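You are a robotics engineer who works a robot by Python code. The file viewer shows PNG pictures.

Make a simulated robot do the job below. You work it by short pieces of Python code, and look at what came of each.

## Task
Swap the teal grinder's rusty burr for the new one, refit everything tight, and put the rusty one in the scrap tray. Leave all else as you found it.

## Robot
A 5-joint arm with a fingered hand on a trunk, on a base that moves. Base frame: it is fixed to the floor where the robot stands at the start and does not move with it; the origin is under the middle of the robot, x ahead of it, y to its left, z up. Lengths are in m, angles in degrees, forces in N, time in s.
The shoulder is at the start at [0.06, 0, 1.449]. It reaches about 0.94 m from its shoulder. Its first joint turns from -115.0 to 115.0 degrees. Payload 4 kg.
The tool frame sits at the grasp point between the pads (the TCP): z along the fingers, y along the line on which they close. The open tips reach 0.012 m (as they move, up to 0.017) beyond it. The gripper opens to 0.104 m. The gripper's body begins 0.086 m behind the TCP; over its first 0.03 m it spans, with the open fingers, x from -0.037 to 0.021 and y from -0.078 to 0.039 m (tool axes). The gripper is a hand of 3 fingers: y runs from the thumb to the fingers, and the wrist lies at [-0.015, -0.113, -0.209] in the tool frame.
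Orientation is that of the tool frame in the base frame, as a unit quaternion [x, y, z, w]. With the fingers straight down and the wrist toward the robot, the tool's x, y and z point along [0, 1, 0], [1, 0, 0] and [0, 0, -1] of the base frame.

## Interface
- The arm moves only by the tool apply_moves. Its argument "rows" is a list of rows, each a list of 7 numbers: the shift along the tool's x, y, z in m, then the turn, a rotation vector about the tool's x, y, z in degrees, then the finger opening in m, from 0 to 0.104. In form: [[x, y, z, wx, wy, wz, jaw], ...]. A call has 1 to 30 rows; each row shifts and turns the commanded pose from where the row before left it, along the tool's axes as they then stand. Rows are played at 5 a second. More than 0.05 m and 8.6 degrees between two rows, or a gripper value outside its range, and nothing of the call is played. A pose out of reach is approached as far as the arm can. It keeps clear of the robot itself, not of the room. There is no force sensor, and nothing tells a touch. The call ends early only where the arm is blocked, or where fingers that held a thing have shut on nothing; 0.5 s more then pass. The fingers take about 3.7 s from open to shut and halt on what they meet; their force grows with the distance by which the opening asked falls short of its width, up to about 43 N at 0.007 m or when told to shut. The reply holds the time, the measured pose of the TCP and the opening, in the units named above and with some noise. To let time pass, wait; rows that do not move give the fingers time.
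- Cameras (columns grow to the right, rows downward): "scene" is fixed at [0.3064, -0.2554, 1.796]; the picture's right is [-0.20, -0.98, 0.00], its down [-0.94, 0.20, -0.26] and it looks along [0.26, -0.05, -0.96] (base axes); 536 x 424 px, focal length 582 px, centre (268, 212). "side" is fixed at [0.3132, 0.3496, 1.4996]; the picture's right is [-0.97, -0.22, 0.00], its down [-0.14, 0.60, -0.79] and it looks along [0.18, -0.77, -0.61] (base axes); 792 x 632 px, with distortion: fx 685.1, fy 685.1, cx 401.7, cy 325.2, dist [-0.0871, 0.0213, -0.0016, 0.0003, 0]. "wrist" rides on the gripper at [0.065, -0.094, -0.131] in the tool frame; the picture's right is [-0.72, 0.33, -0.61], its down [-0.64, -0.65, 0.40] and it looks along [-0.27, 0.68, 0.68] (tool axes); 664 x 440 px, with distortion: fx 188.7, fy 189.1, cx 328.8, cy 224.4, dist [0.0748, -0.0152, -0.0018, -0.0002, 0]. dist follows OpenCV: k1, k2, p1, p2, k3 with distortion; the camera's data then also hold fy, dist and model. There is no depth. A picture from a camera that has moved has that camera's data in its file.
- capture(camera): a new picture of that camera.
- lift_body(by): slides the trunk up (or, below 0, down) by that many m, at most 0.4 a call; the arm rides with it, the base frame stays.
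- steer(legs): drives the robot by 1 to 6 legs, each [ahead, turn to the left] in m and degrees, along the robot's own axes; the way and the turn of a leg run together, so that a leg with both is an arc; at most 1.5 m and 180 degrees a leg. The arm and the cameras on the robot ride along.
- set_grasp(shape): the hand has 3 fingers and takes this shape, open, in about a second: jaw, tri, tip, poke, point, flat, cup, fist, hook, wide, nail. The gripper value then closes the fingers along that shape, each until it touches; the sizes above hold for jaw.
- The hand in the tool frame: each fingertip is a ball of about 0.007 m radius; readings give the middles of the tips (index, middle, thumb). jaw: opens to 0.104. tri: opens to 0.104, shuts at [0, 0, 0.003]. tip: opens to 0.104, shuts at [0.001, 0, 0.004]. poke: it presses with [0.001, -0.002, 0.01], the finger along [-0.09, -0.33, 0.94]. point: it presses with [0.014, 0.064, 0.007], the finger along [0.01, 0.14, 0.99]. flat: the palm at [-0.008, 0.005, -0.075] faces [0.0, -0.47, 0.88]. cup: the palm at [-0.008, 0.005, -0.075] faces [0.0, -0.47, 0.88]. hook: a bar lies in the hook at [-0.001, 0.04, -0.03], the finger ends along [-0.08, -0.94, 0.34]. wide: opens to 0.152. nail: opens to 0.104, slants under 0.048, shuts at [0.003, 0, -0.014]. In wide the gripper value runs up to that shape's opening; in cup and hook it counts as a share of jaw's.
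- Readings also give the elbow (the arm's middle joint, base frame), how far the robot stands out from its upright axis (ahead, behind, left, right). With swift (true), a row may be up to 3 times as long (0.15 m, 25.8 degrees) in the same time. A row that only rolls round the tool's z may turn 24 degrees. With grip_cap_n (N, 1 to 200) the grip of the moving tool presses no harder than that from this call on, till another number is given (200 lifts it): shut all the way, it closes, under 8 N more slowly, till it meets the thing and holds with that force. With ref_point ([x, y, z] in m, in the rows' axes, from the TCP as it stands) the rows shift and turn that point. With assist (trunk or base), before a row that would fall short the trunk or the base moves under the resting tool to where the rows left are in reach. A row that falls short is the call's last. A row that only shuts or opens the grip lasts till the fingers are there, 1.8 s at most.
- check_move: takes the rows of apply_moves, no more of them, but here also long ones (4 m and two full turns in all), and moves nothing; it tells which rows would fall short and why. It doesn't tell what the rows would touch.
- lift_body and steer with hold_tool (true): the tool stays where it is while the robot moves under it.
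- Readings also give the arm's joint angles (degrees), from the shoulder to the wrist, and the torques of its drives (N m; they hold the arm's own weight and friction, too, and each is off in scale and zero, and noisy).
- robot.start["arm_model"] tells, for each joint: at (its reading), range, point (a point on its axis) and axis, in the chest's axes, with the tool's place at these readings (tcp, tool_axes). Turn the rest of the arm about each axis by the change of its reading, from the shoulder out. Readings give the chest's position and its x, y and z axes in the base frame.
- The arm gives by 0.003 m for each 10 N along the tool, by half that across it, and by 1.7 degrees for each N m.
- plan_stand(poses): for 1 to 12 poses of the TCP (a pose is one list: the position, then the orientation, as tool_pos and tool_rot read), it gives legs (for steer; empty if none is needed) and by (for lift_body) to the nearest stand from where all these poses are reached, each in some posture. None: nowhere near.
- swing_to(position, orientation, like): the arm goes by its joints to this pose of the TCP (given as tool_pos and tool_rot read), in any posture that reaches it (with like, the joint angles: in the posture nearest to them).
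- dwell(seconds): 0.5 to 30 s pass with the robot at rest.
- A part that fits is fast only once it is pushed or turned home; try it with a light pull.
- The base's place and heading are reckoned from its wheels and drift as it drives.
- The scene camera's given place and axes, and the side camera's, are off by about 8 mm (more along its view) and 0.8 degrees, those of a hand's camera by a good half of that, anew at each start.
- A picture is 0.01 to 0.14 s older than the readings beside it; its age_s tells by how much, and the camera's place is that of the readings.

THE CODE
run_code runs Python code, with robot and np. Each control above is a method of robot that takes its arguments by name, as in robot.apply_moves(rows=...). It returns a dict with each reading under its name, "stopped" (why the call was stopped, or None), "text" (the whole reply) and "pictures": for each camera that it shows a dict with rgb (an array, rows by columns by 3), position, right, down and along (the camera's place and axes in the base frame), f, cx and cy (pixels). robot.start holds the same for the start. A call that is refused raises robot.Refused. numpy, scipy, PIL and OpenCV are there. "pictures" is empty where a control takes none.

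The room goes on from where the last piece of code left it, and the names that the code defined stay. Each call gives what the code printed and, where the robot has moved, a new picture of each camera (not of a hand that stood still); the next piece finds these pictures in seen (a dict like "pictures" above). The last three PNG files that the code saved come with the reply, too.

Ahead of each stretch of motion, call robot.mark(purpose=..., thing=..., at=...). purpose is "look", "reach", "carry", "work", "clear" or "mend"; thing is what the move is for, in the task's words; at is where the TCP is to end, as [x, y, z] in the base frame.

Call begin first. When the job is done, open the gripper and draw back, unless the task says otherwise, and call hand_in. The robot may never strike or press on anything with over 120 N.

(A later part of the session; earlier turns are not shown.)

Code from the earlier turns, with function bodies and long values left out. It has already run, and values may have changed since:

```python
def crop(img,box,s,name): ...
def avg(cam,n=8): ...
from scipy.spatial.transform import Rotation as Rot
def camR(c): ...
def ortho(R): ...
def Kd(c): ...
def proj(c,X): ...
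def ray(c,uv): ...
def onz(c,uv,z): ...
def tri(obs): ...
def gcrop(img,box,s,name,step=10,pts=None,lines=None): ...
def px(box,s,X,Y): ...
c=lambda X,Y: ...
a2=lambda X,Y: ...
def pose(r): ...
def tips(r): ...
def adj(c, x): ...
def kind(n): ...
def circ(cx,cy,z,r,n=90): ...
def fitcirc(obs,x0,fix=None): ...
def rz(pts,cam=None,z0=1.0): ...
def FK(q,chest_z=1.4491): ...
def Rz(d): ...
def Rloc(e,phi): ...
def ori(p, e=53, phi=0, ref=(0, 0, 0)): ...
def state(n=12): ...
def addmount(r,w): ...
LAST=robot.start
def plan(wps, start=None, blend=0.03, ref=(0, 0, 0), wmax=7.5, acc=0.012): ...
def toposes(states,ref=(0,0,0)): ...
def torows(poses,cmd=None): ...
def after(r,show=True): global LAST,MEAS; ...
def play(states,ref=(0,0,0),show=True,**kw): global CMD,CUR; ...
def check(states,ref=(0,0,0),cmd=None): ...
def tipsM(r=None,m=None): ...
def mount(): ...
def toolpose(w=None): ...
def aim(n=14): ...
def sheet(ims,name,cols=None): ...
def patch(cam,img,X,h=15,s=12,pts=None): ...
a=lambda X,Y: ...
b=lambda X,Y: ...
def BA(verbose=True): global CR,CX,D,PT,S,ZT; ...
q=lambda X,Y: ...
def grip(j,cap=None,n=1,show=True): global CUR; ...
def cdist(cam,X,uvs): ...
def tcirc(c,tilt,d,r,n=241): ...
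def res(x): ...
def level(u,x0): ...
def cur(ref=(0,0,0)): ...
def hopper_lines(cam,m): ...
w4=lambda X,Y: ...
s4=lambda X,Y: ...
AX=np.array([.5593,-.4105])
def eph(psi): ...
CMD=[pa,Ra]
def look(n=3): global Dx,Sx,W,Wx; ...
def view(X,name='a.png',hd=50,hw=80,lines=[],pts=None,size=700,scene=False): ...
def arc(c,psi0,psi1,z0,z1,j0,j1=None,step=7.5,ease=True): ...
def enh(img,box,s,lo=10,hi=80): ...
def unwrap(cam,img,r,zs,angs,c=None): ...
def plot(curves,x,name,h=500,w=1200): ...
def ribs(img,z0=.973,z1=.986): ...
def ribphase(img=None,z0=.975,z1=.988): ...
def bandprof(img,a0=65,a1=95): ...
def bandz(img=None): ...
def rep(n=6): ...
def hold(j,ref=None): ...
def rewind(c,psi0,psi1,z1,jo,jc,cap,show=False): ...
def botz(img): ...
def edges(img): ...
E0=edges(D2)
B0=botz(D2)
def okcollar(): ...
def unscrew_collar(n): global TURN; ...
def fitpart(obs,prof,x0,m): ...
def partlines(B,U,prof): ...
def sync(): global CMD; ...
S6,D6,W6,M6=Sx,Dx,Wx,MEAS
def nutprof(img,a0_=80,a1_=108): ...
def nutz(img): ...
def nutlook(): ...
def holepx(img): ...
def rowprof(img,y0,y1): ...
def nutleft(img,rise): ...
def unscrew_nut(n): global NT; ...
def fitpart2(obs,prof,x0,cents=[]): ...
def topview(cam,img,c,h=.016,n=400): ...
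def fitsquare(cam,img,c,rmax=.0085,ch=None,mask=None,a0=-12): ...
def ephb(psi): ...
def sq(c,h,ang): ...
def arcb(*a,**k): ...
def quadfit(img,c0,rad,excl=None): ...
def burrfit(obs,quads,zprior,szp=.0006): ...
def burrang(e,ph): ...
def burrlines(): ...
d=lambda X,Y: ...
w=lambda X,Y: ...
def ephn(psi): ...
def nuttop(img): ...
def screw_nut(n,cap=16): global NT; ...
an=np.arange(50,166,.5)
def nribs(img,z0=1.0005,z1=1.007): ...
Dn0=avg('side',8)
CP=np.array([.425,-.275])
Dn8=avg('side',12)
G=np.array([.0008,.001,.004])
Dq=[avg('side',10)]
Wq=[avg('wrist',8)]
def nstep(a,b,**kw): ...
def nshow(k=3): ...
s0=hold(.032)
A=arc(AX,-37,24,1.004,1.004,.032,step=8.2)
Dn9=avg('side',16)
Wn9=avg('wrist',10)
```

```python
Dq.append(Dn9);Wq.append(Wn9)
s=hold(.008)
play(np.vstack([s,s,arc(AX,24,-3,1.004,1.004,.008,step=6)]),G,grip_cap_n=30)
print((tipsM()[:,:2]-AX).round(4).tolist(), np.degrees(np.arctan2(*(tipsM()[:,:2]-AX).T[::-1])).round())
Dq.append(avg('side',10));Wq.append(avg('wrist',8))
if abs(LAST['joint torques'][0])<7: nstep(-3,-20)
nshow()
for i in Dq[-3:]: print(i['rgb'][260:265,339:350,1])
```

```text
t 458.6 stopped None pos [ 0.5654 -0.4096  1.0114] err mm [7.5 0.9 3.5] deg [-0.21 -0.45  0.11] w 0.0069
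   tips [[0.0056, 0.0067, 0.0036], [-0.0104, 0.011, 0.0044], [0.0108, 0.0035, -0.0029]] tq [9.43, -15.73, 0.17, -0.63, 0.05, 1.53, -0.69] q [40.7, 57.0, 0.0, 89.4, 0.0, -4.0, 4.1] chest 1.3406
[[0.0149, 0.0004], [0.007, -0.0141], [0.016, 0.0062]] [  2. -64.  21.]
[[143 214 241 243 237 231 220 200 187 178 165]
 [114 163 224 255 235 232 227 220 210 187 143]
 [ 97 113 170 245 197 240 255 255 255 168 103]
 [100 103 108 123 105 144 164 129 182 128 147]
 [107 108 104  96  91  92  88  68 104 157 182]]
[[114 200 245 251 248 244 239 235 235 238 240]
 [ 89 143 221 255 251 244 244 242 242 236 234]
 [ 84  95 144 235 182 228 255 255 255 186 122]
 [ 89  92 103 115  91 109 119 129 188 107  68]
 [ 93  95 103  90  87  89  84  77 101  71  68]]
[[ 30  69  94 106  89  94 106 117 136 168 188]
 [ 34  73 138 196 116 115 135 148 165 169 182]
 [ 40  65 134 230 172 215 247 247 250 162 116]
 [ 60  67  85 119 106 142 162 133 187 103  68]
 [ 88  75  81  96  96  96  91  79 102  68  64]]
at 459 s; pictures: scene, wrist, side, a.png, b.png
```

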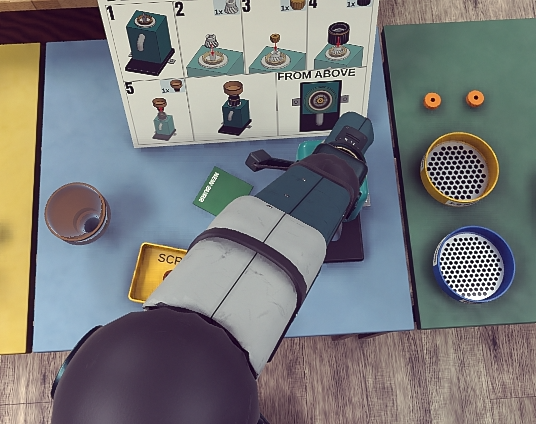

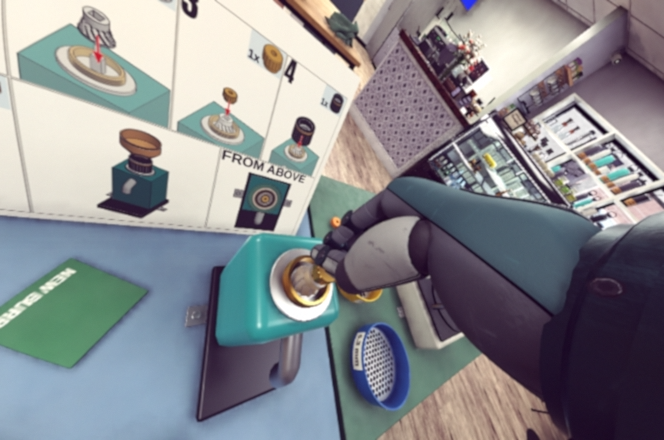

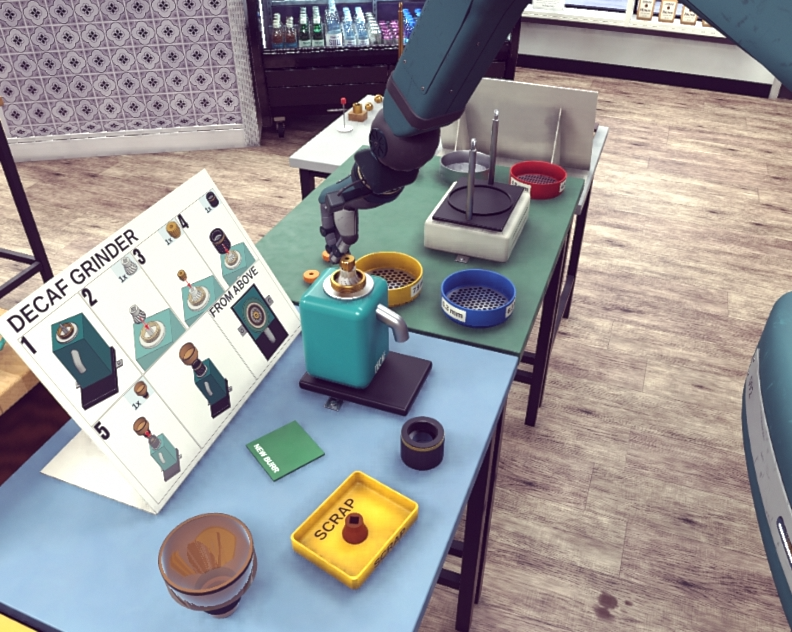

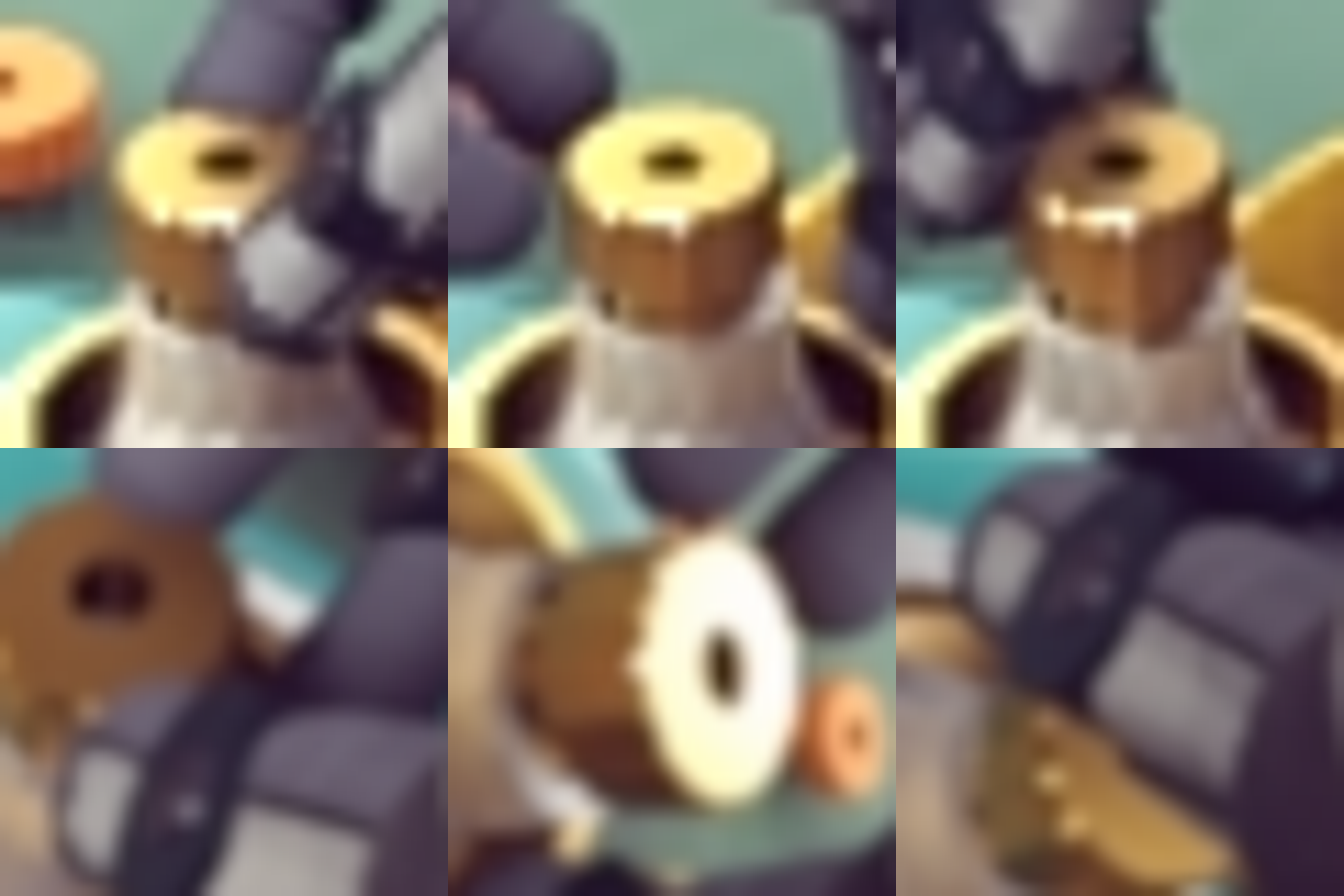

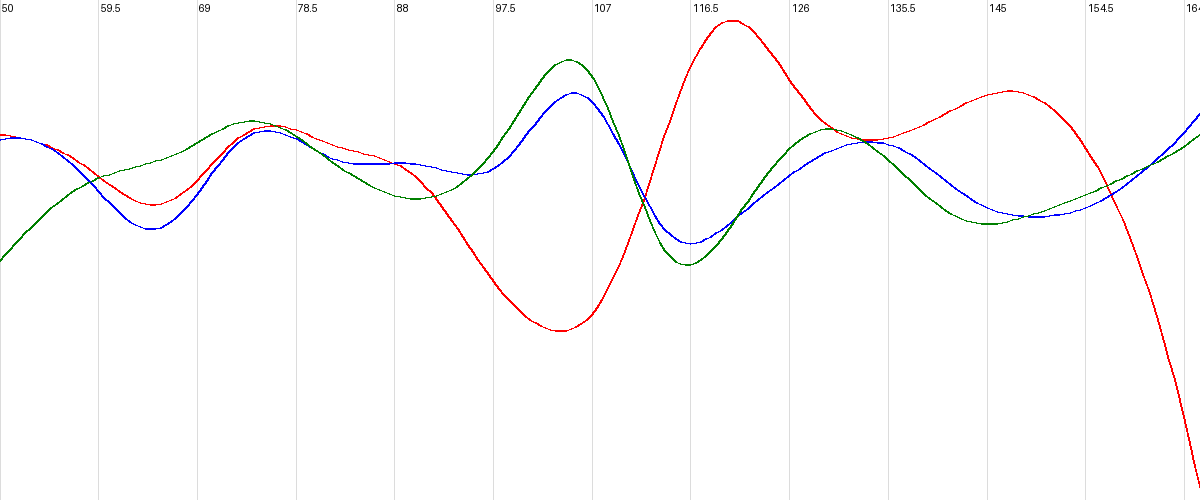

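```python
look(10)
box=(382,400);s=7.5
top=[px(box,s,*p) for p in [(146,236),(305,120),(466,236),(190,157),(420,155)]]
bore=[px(box,s,*p) for p in [(188,240),(300,163),(420,243),(305,322)]]
bot=[px(box,s,*p) for p in [(300,530),(200,503),(400,508),(158,460),(447,465)]]
print(fitcirc([(D,top)],[*CP,.8438,.028],{2:.8438}));print(fitcirc([(D,bore)],[*CP,.8438,.02],{2:.8428}));print(fitcirc([(D,bot)],[*CP,.8003,.0295],{2:.8003,3:.0295}))
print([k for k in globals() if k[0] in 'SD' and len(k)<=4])
CP2=np.array([.4244,-.2738])
gcrop(Dx['rgb'],(392,408,452,475),13,'a.png',lines=[proj(D,circ(*CP2,.8438,.0285)),proj(D,circ(*CP2,.8003,.0295)),proj(D,circ(*CP2,.8428,.0205))])
print(list(zip(*[np.round(eph(p),1) for p in (0,10,20,30,42)])))
```

```text
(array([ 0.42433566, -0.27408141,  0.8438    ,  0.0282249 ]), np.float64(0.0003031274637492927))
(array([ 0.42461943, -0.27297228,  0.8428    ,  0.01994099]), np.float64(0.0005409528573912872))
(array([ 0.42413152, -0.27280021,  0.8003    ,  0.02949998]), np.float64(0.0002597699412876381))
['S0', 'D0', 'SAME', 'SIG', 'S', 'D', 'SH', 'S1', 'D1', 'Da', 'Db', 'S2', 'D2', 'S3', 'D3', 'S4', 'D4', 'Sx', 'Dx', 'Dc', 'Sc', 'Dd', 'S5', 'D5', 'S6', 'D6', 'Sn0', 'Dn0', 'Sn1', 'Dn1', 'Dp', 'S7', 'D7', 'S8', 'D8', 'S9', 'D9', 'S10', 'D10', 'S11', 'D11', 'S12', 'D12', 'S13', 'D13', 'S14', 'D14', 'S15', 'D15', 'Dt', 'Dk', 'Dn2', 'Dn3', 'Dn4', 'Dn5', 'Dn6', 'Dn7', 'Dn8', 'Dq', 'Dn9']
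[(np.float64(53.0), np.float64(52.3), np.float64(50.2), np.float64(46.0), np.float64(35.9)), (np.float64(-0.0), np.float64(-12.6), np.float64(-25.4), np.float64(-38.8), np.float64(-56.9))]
at 459 s; pictures: a.png
```

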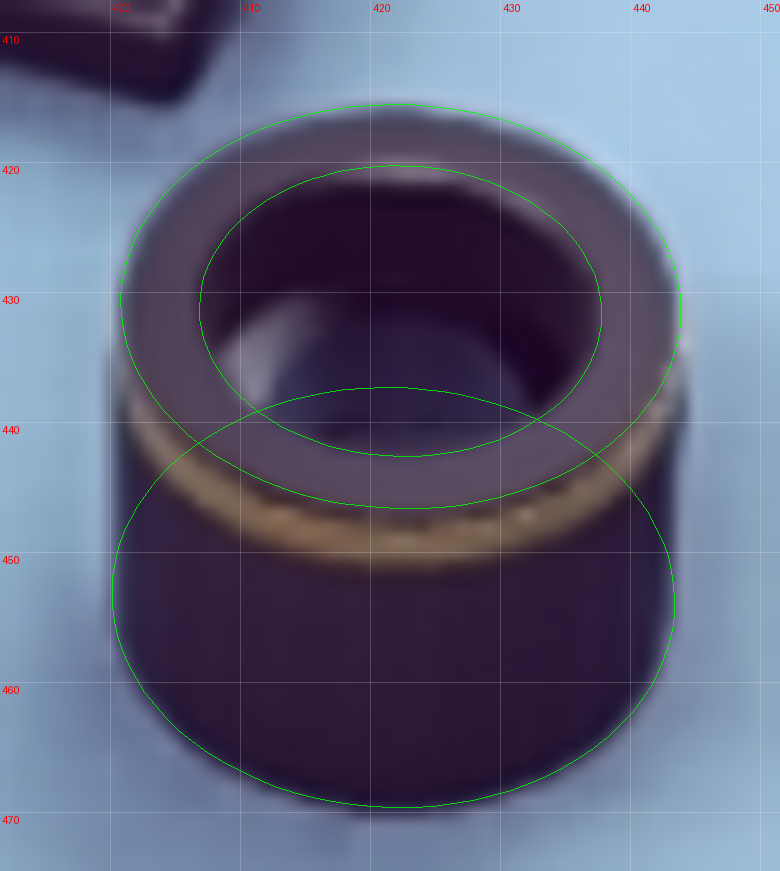

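```python
CP=np.array([.4244,-.2735])
robot.mark(purpose='mend',thing="the burr's nut",at=[AX[0]+.012,AX[1],1.038])
s=cur(G)
st=plan([(AX[0]+.012,AX[1],1.008,*eph(-3),.008,.005,.003),(AX[0]+.012,AX[1],1.034,*eph(0),.008,.01)],start=s,acc=.006)
play(st,G)
Dn10=avg('side',12);print(holepx(Dn10));print(Dn10['rgb'][260:265,339:350,1])
G=np.array([-.003,-.0015,.0045])
robot.mark(purpose='reach',thing="the grinder's collar",at=[*CP,.836])
st=plan([(.455,-.295,1.03,*eph(12),.05,.025,.07),(*CP,.90,*eph(20),.078,.02,.02),(*CP,.866,*eph(20),.078,.012)],start=cur(G),acc=.008)
check(st,G)
play(st,G)
look(4)
view([*CP,.84],'a.png',hd=50,hw=75,lines=[circ(*CP,.8438,.0285),circ(*CP,.8003,.0295)],pts=tipsM())
print(tipsM().round(4),np.linalg.norm(tipsM()[:,:2]-CP,axis=1))
```

```text
t 460.3 stopped None pos [ 0.5693 -0.4088  1.0399] err mm [-0.7  1.6  1.9] deg [ 0.09 -0.15 -0.03] w 0.0074
   tips [[0.0057, 0.0107, 0.0041], [-0.0104, 0.011, 0.0044], [-0.0008, -0.0118, 0.0035]] tq [-0.54, -19.68, 0.11, -6.4, 0.04, -0.58, -0.04] q [40.1, 54.1, 0.0, 88.9, 0.0, 0.0, 0.1] chest 1.3403
[346.64512446 258.15345969]
[[167 226 246 250 246 241 232 226 224 228 231]
 [114 160 226 255 250 239 236 231 230 224 223]
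 [ 90 107 148 238 188 229 255 255 255 180 122]
 [ 91 102 105 126 105 114 117 130 190 109  73]
 [ 95 102 103 104 103  95  80  81 110  77  74]]
17 rows; every row is in reach
fingertips at the last pose, as now bent (base frame): [[0.439, -0.268, 0.865], [0.434, -0.284, 0.87], [0.415, -0.268, 0.868]]
t 464.1 stopped None pos [ 0.4249 -0.2701  0.8697] err mm [-2.1 -0.1  0.2] deg [-0.16 -0.03 -0.1 ] w 0.0788
   tips [[0.0062, 0.0449, 0.004], [-0.011, 0.0463, 0.0038], [0.0004, -0.0469, 0.0033]] tq [-0.35, -16.62, 0.07, -1.07, 0.05, -0.72, -0.04] q [36.3, 68.3, 0.0, 117.0, 0.0, -45.1, -25.4] chest 1.3403
box (372, 383) scale 7.0
box (228, 194) scale 4.666666666666667
[[ 0.4694 -0.278   0.8642]
 [ 0.4661 -0.2942  0.8691]
 [ 0.3798 -0.2574  0.8663]] [0.04522016 0.04656734 0.04744168]
at 464 s; pictures: scene, wrist, side, a.png
```

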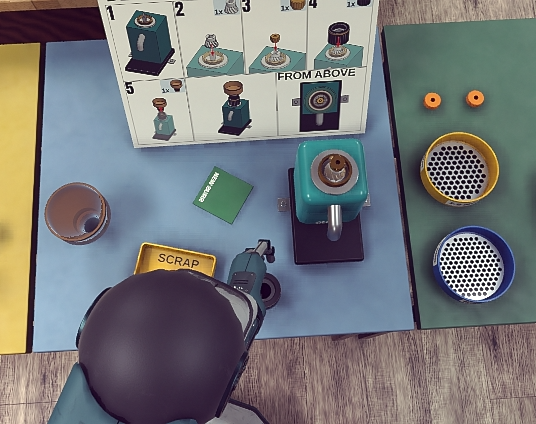

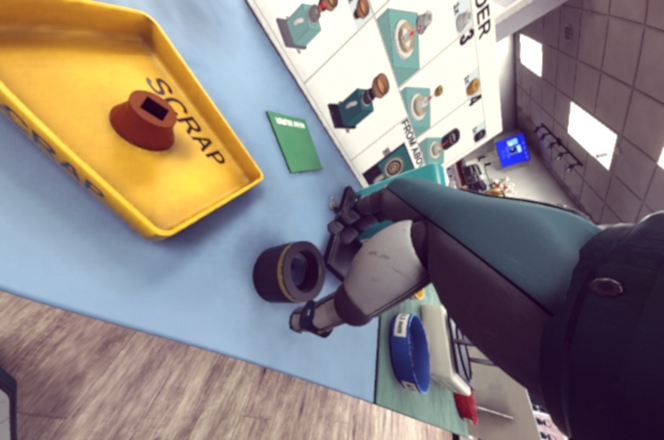

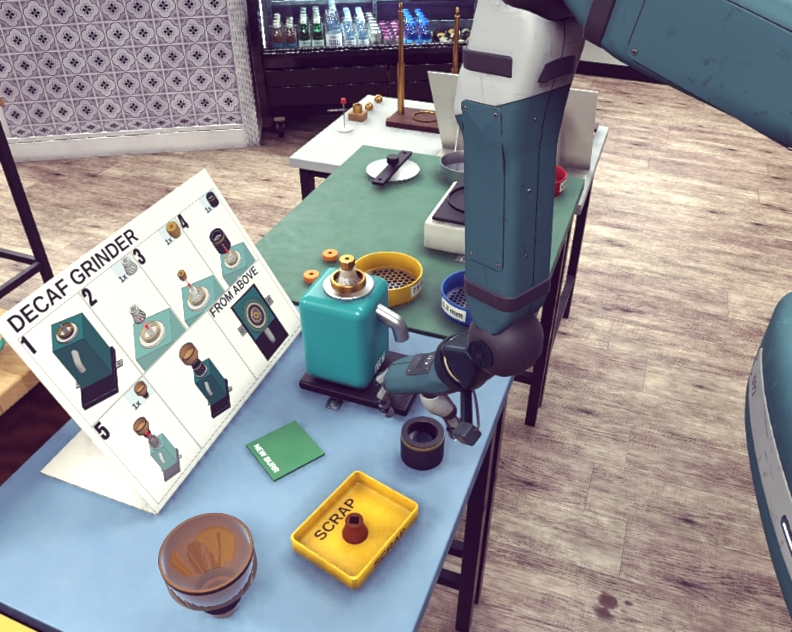

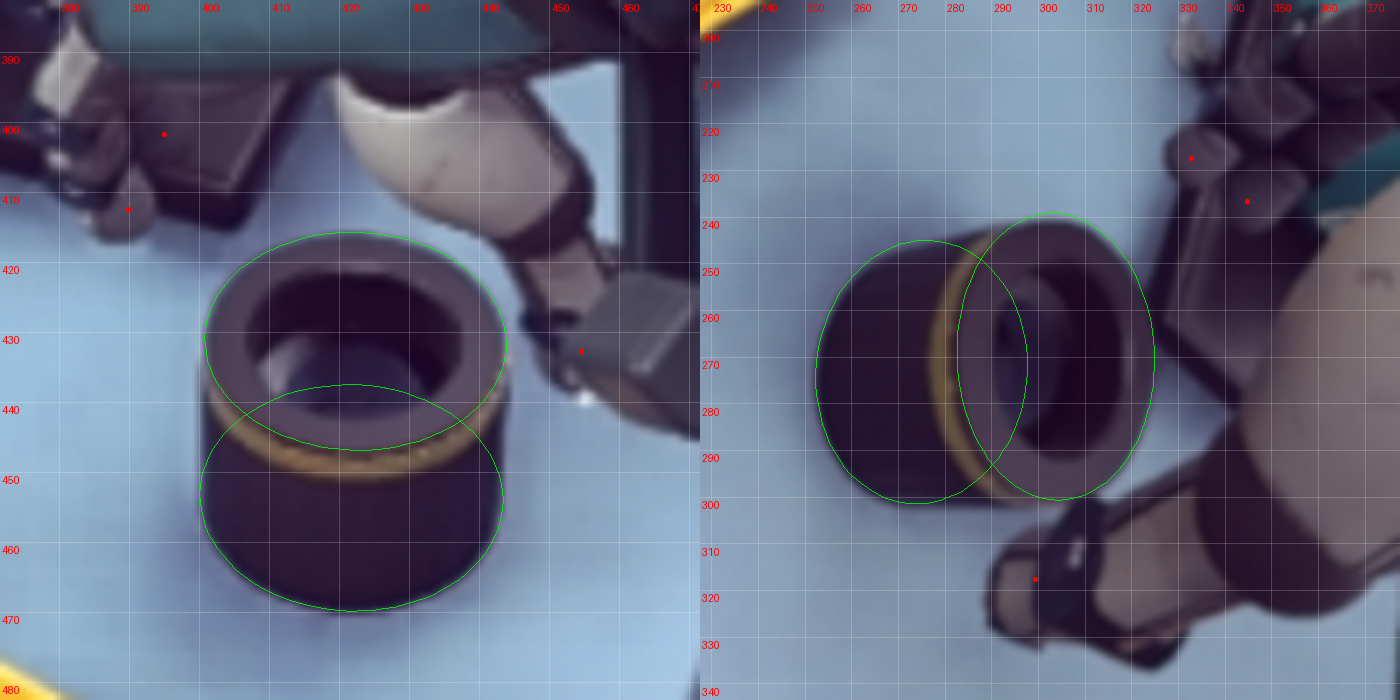

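```python
pa,Ra=aim(14);print('aim-CMD',((pa-CMD[0])*1000).round(1),Rot.from_matrix(Ra@CMD[1].T).as_rotvec(degrees=True).round(2))
CMD=[(pa+CMD[0])/2,Ra]
st=plan([(*CP,.8322,*eph(20),.068,.008)],start=cur(G),acc=.006)
s=st[-1].copy();s[5]=.04
play(np.vstack([st,s,s]),G,grip_cap_n=22)
look(4)
view([*CP,.83],'a.png',hd=50,hw=75,lines=[circ(*CP,.8438,.0285),circ(*CP,.8003,.0295)],pts=tipsM())
print(tipsM().round(4),np.linalg.norm(tipsM()[:,:2]-CP,axis=1))
```

```text
aim-CMD [-0.4 -0.1  1.3] [-0.01 -0.01  0.01]
t 466.8 stopped None pos [ 0.4264 -0.2704  0.8357] err mm [-0.6 -0.5  0. ] deg [ 0.01 -0.13 -0.1 ] w 0.0481
   tips [[0.0061, 0.0314, 0.0041], [-0.0108, 0.0332, 0.004], [-0.0004, -0.0338, 0.0031]] tq [-0.74, -17.28, 0.1, -1.1, 0.07, -0.66, -0.01] q [36.1, 74.0, 0.0, 112.5, 0.0, -46.4, -25.3] chest 1.3403
box (372, 388) scale 7.0
box (247, 193) scale 4.666666666666667
[[ 0.4579 -0.2747  0.8302]
 [ 0.4551 -0.2908  0.8349]
 [ 0.3936 -0.2622  0.8328]] [0.03352779 0.0352049  0.03278615]
at 467 s; pictures: scene, wrist, side, a.png
```

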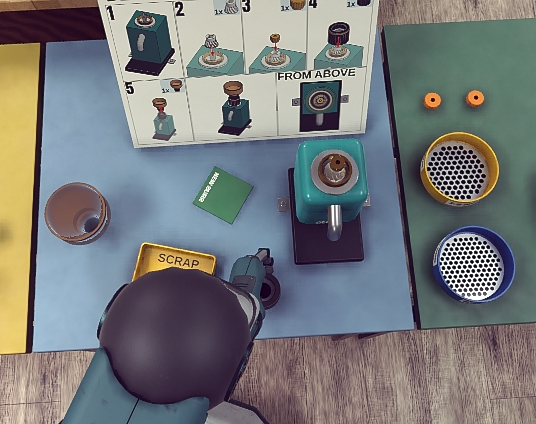

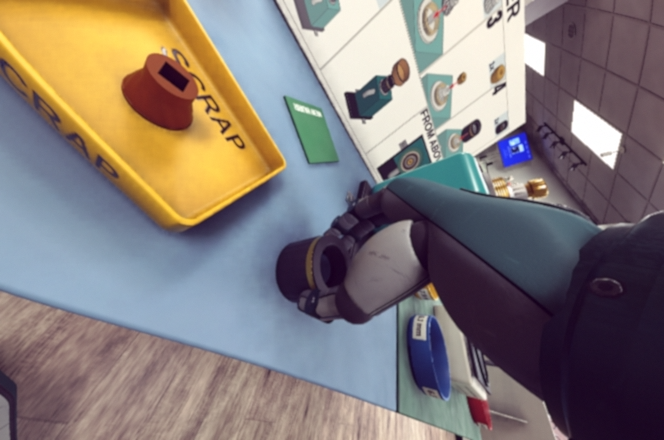

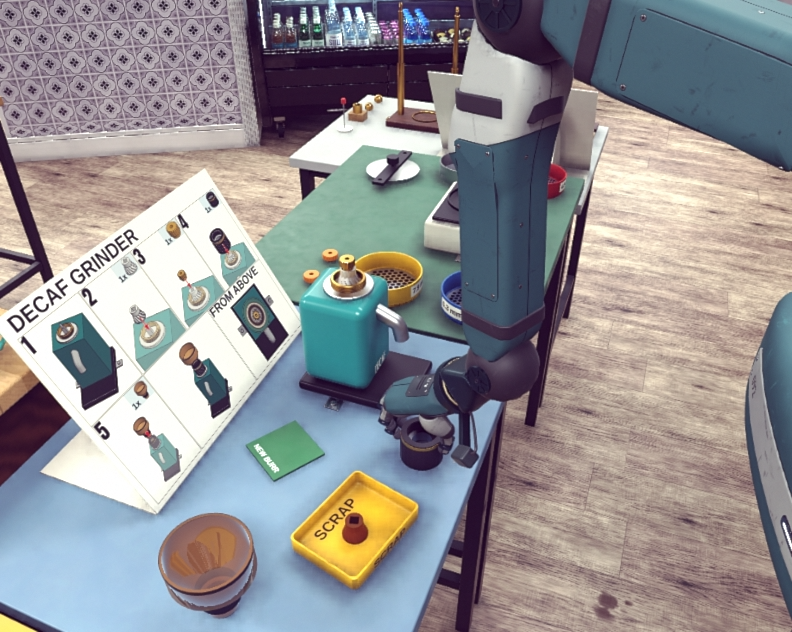

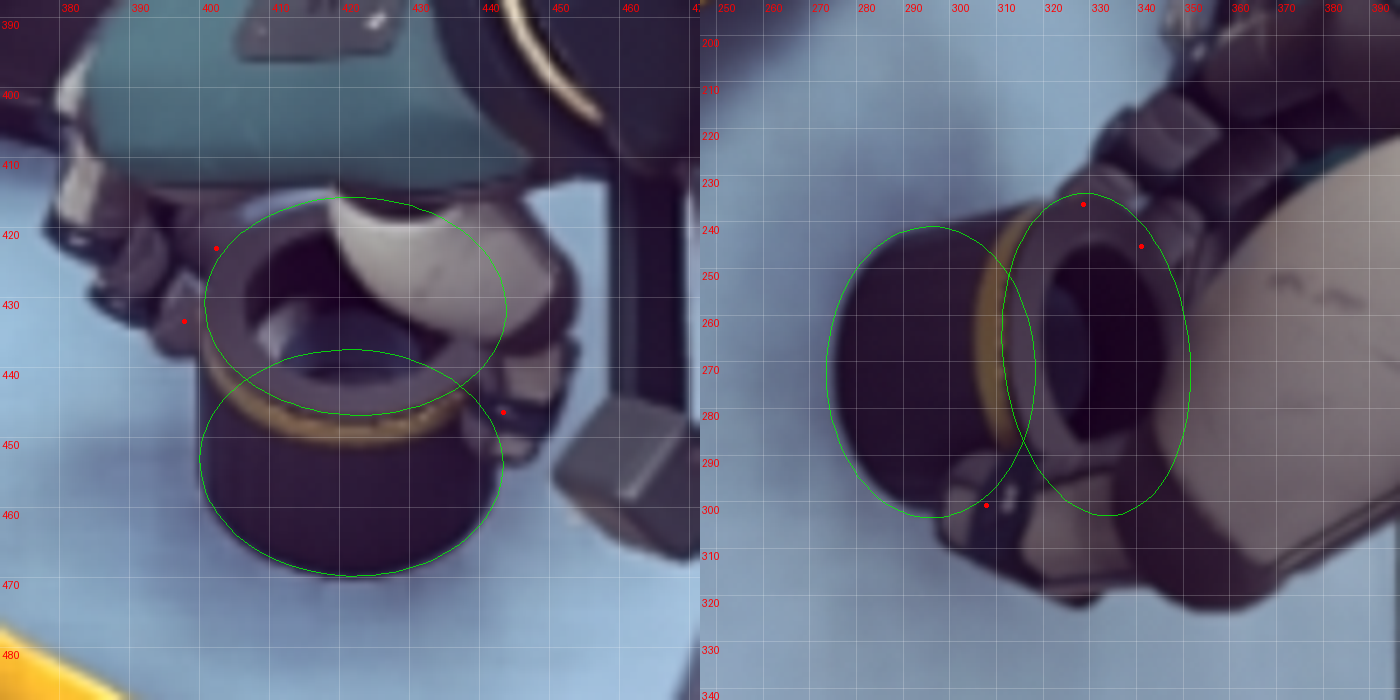

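```python
robot.mark(purpose='carry',thing="the grinder's collar",at=[*AX,1.01])
st=plan([(*CP,.86,*eph(20),.04,.012,.005),(CP[0]+.01,CP[1]-.01,1.066,*eph(20),.04,.026,.08),(*AX,1.066,*eph(20),.04,.022,.012),(*AX,1.048,*eph(20),.04,.008)],start=cur(G),acc=.007)
print(st[:,:3].round(3).tolist())
play(st,G)
look(8)
view([*AX,1.035],'a.png',hd=45,hw=60,lines=[circ(*AX,1.048+.0116,.0285),circ(*AX,1.048-.0319,.0295),circ(*AX,.98,.025)],size=900)
```

```text
[[0.424, -0.274, 0.838], [0.424, -0.274, 0.849], [0.424, -0.274, 0.861], [0.425, -0.274, 0.879], [0.427, -0.276, 0.903], [0.428, -0.277, 0.929], [0.429, -0.278, 0.954], [0.43, -0.279, 0.979], [0.432, -0.281, 1.004], [0.438, -0.287, 1.027], [0.448, -0.297, 1.046], [0.461, -0.311, 1.059], [0.476, -0.326, 1.064], [0.491, -0.341, 1.066], [0.506, -0.356, 1.066], [0.521, -0.372, 1.066], [0.536, -0.387, 1.066], [0.55, -0.401, 1.066], [0.559, -0.41, 1.062], [0.559, -0.41, 1.053], [0.559, -0.41, 1.048]]
t 471.4 stopped None pos [ 0.562  -0.4083  1.0514] err mm [-0.1 -1.2 -0.1] deg [-0.03  0.19 -0.01] w 0.0476
   tips [[0.0061, 0.0314, 0.0041], [-0.0117, 0.0323, 0.0045], [-0.0004, -0.0338, 0.0031]] tq [-0.52, -19.99, 0.07, -6.83, 0.05, -0.82, -0.04] q [38.9, 51.3, 0.0, 93.1, 0.0, -4.0, -25.4] chest 1.3403
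box (301, 198) scale 10.0
box (252, 209) scale 7.5
at 471 s; pictures: scene, wrist, side, a.png
```

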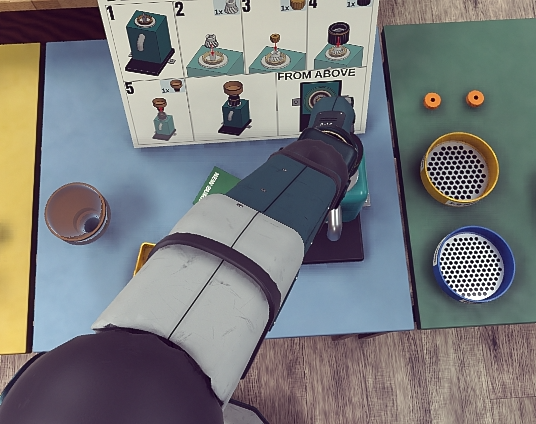

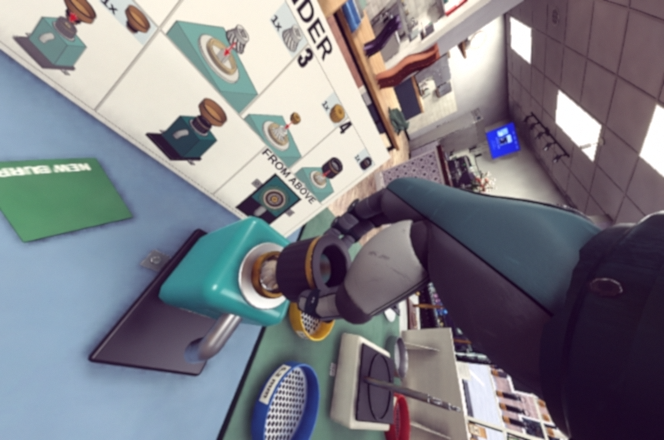

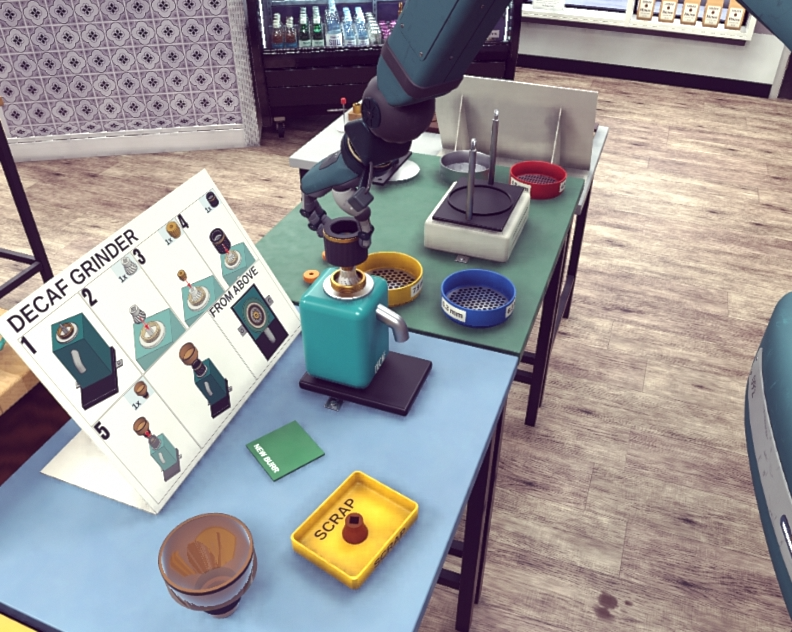

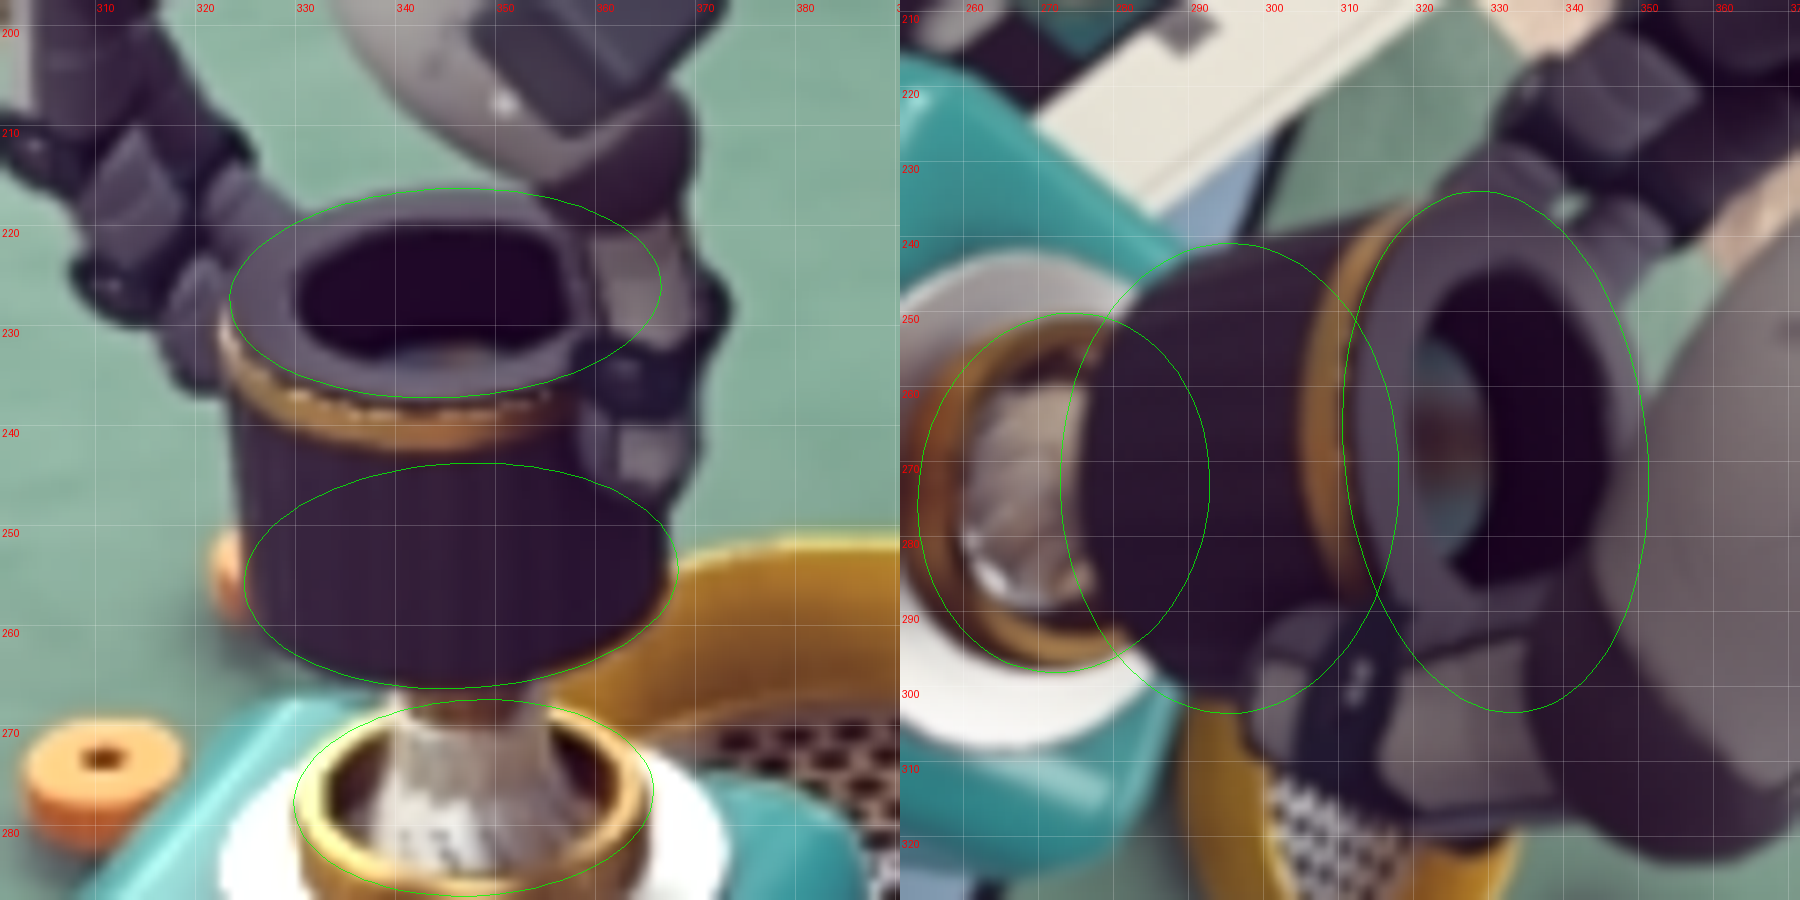

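```python
CO=AX+np.array([-.0008,.0008])
play(plan([(*CO,1.0155,*eph(20),.04,.007)],start=cur(G),acc=.005),G)
look(8)
view([*AX,1.0],'a.png',hd=40,hw=55,lines=[circ(*AX,1.0155+.0116,.0285),circ(*AX,1.0155-.0319,.0295),circ(*AX,.9702,.025),circ(*AX,.9702,.036)],size=900)
print(botz(Dx)-B0,edges(Dx)-E0)
```

```text
t 473.0 stopped None pos [ 0.5604 -0.4066  1.0175] err mm [-0.8 -0.3 -1.5] deg [0.05 0.13 0.04] w 0.0475
   tips [[0.0061, 0.0314, 0.0041], [-0.011, 0.033, 0.0032], [-0.0004, -0.0338, 0.0031]] tq [-1.05, -20.71, 0.14, -6.52, 0.04, -0.94, 0.0] q [38.9, 55.4, 0.0, 91.8, 0.0, -6.9, -25.4] chest 1.3403
box (307, 225) scale 11.25
box (258, 213) scale 8.181818181818182
0.012300000000000089 [ 1.42 -0.9 ]
at 473 s; pictures: scene, wrist, side, a.png
```

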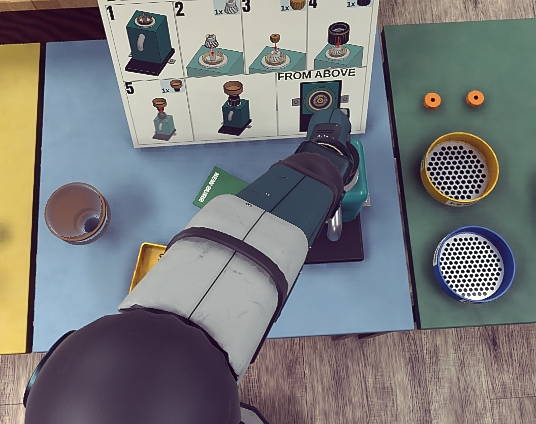

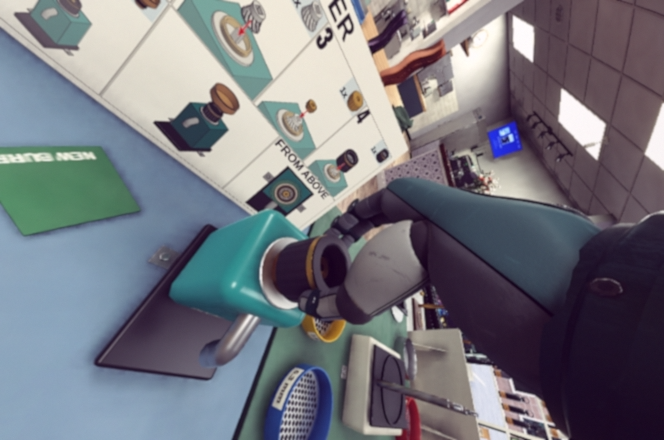

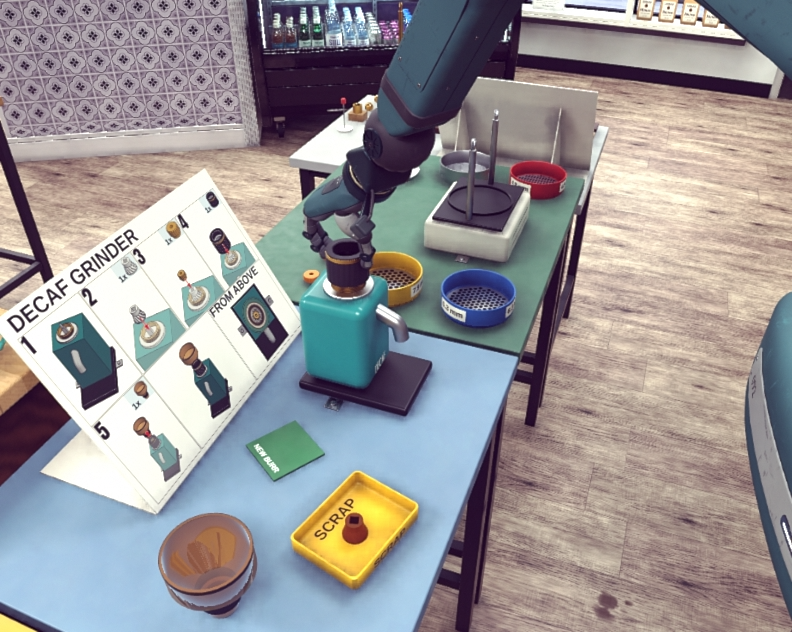

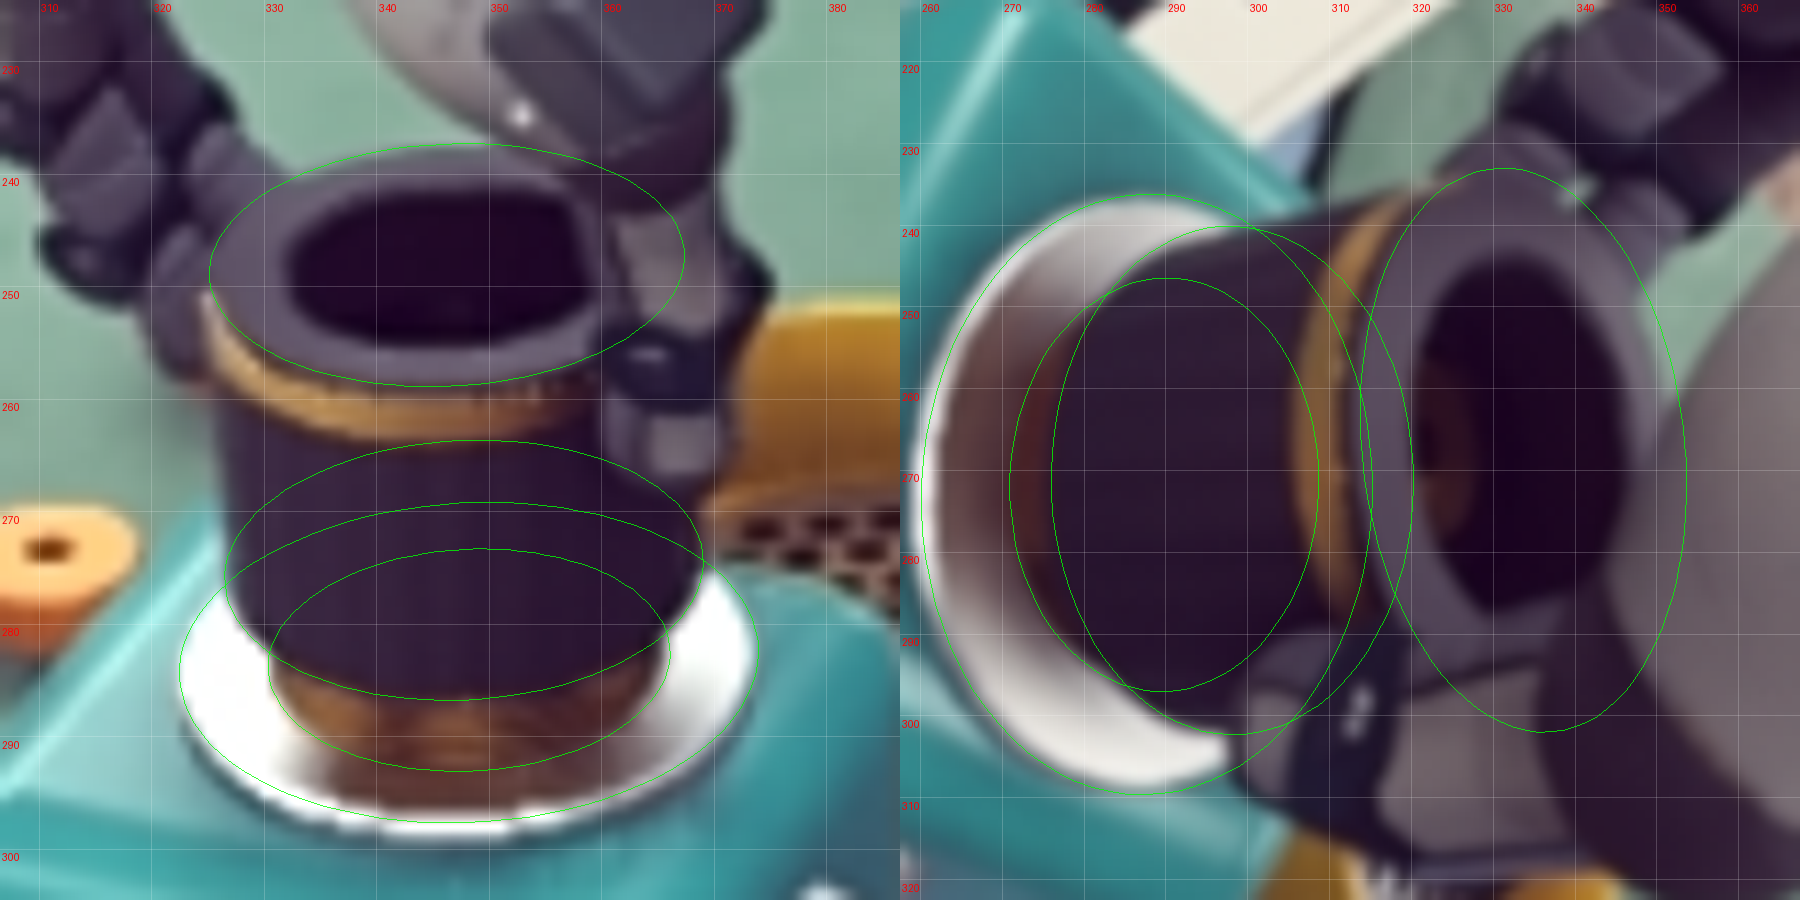

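```python
play(plan([(*CO,1.0045,*eph(20),.04,.002)],start=cur(G),acc=.003),G)
look(8)
view([*AX,1.0],'a.png',hd=40,hw=55,lines=[circ(*AX,1.0176,.0285),circ(*AX,.9742,.0295),circ(*AX,.9702,.036)],size=900)
print(botz(Dx)-B0,edges(Dx)-E0,bandz(Dx),ribphase())
```

```text
t 474.4 stopped None pos [ 0.5607 -0.4069  1.0108] err mm [-0.5 -0.6  2.8] deg [-0.12 -0.11  0.02] w 0.0473
   tips [[0.0061, 0.0314, 0.0041], [-0.011, 0.033, 0.0032], [-0.0004, -0.0338, 0.0031]] tq [-0.6, -17.15, 0.27, -4.37, 0.04, -0.13, -0.04] q [38.9, 56.6, 0.0, 91.4, 0.0, -7.9, -25.4] chest 1.3404
box (307, 225) scale 11.25
box (263, 213) scale 8.181818181818182
0.0041600000000000525 [-0.05  0.01] 1.01467 (np.float64(11.5), np.float64(67.1))
at 474 s; pictures: scene, wrist, side, a.png
```

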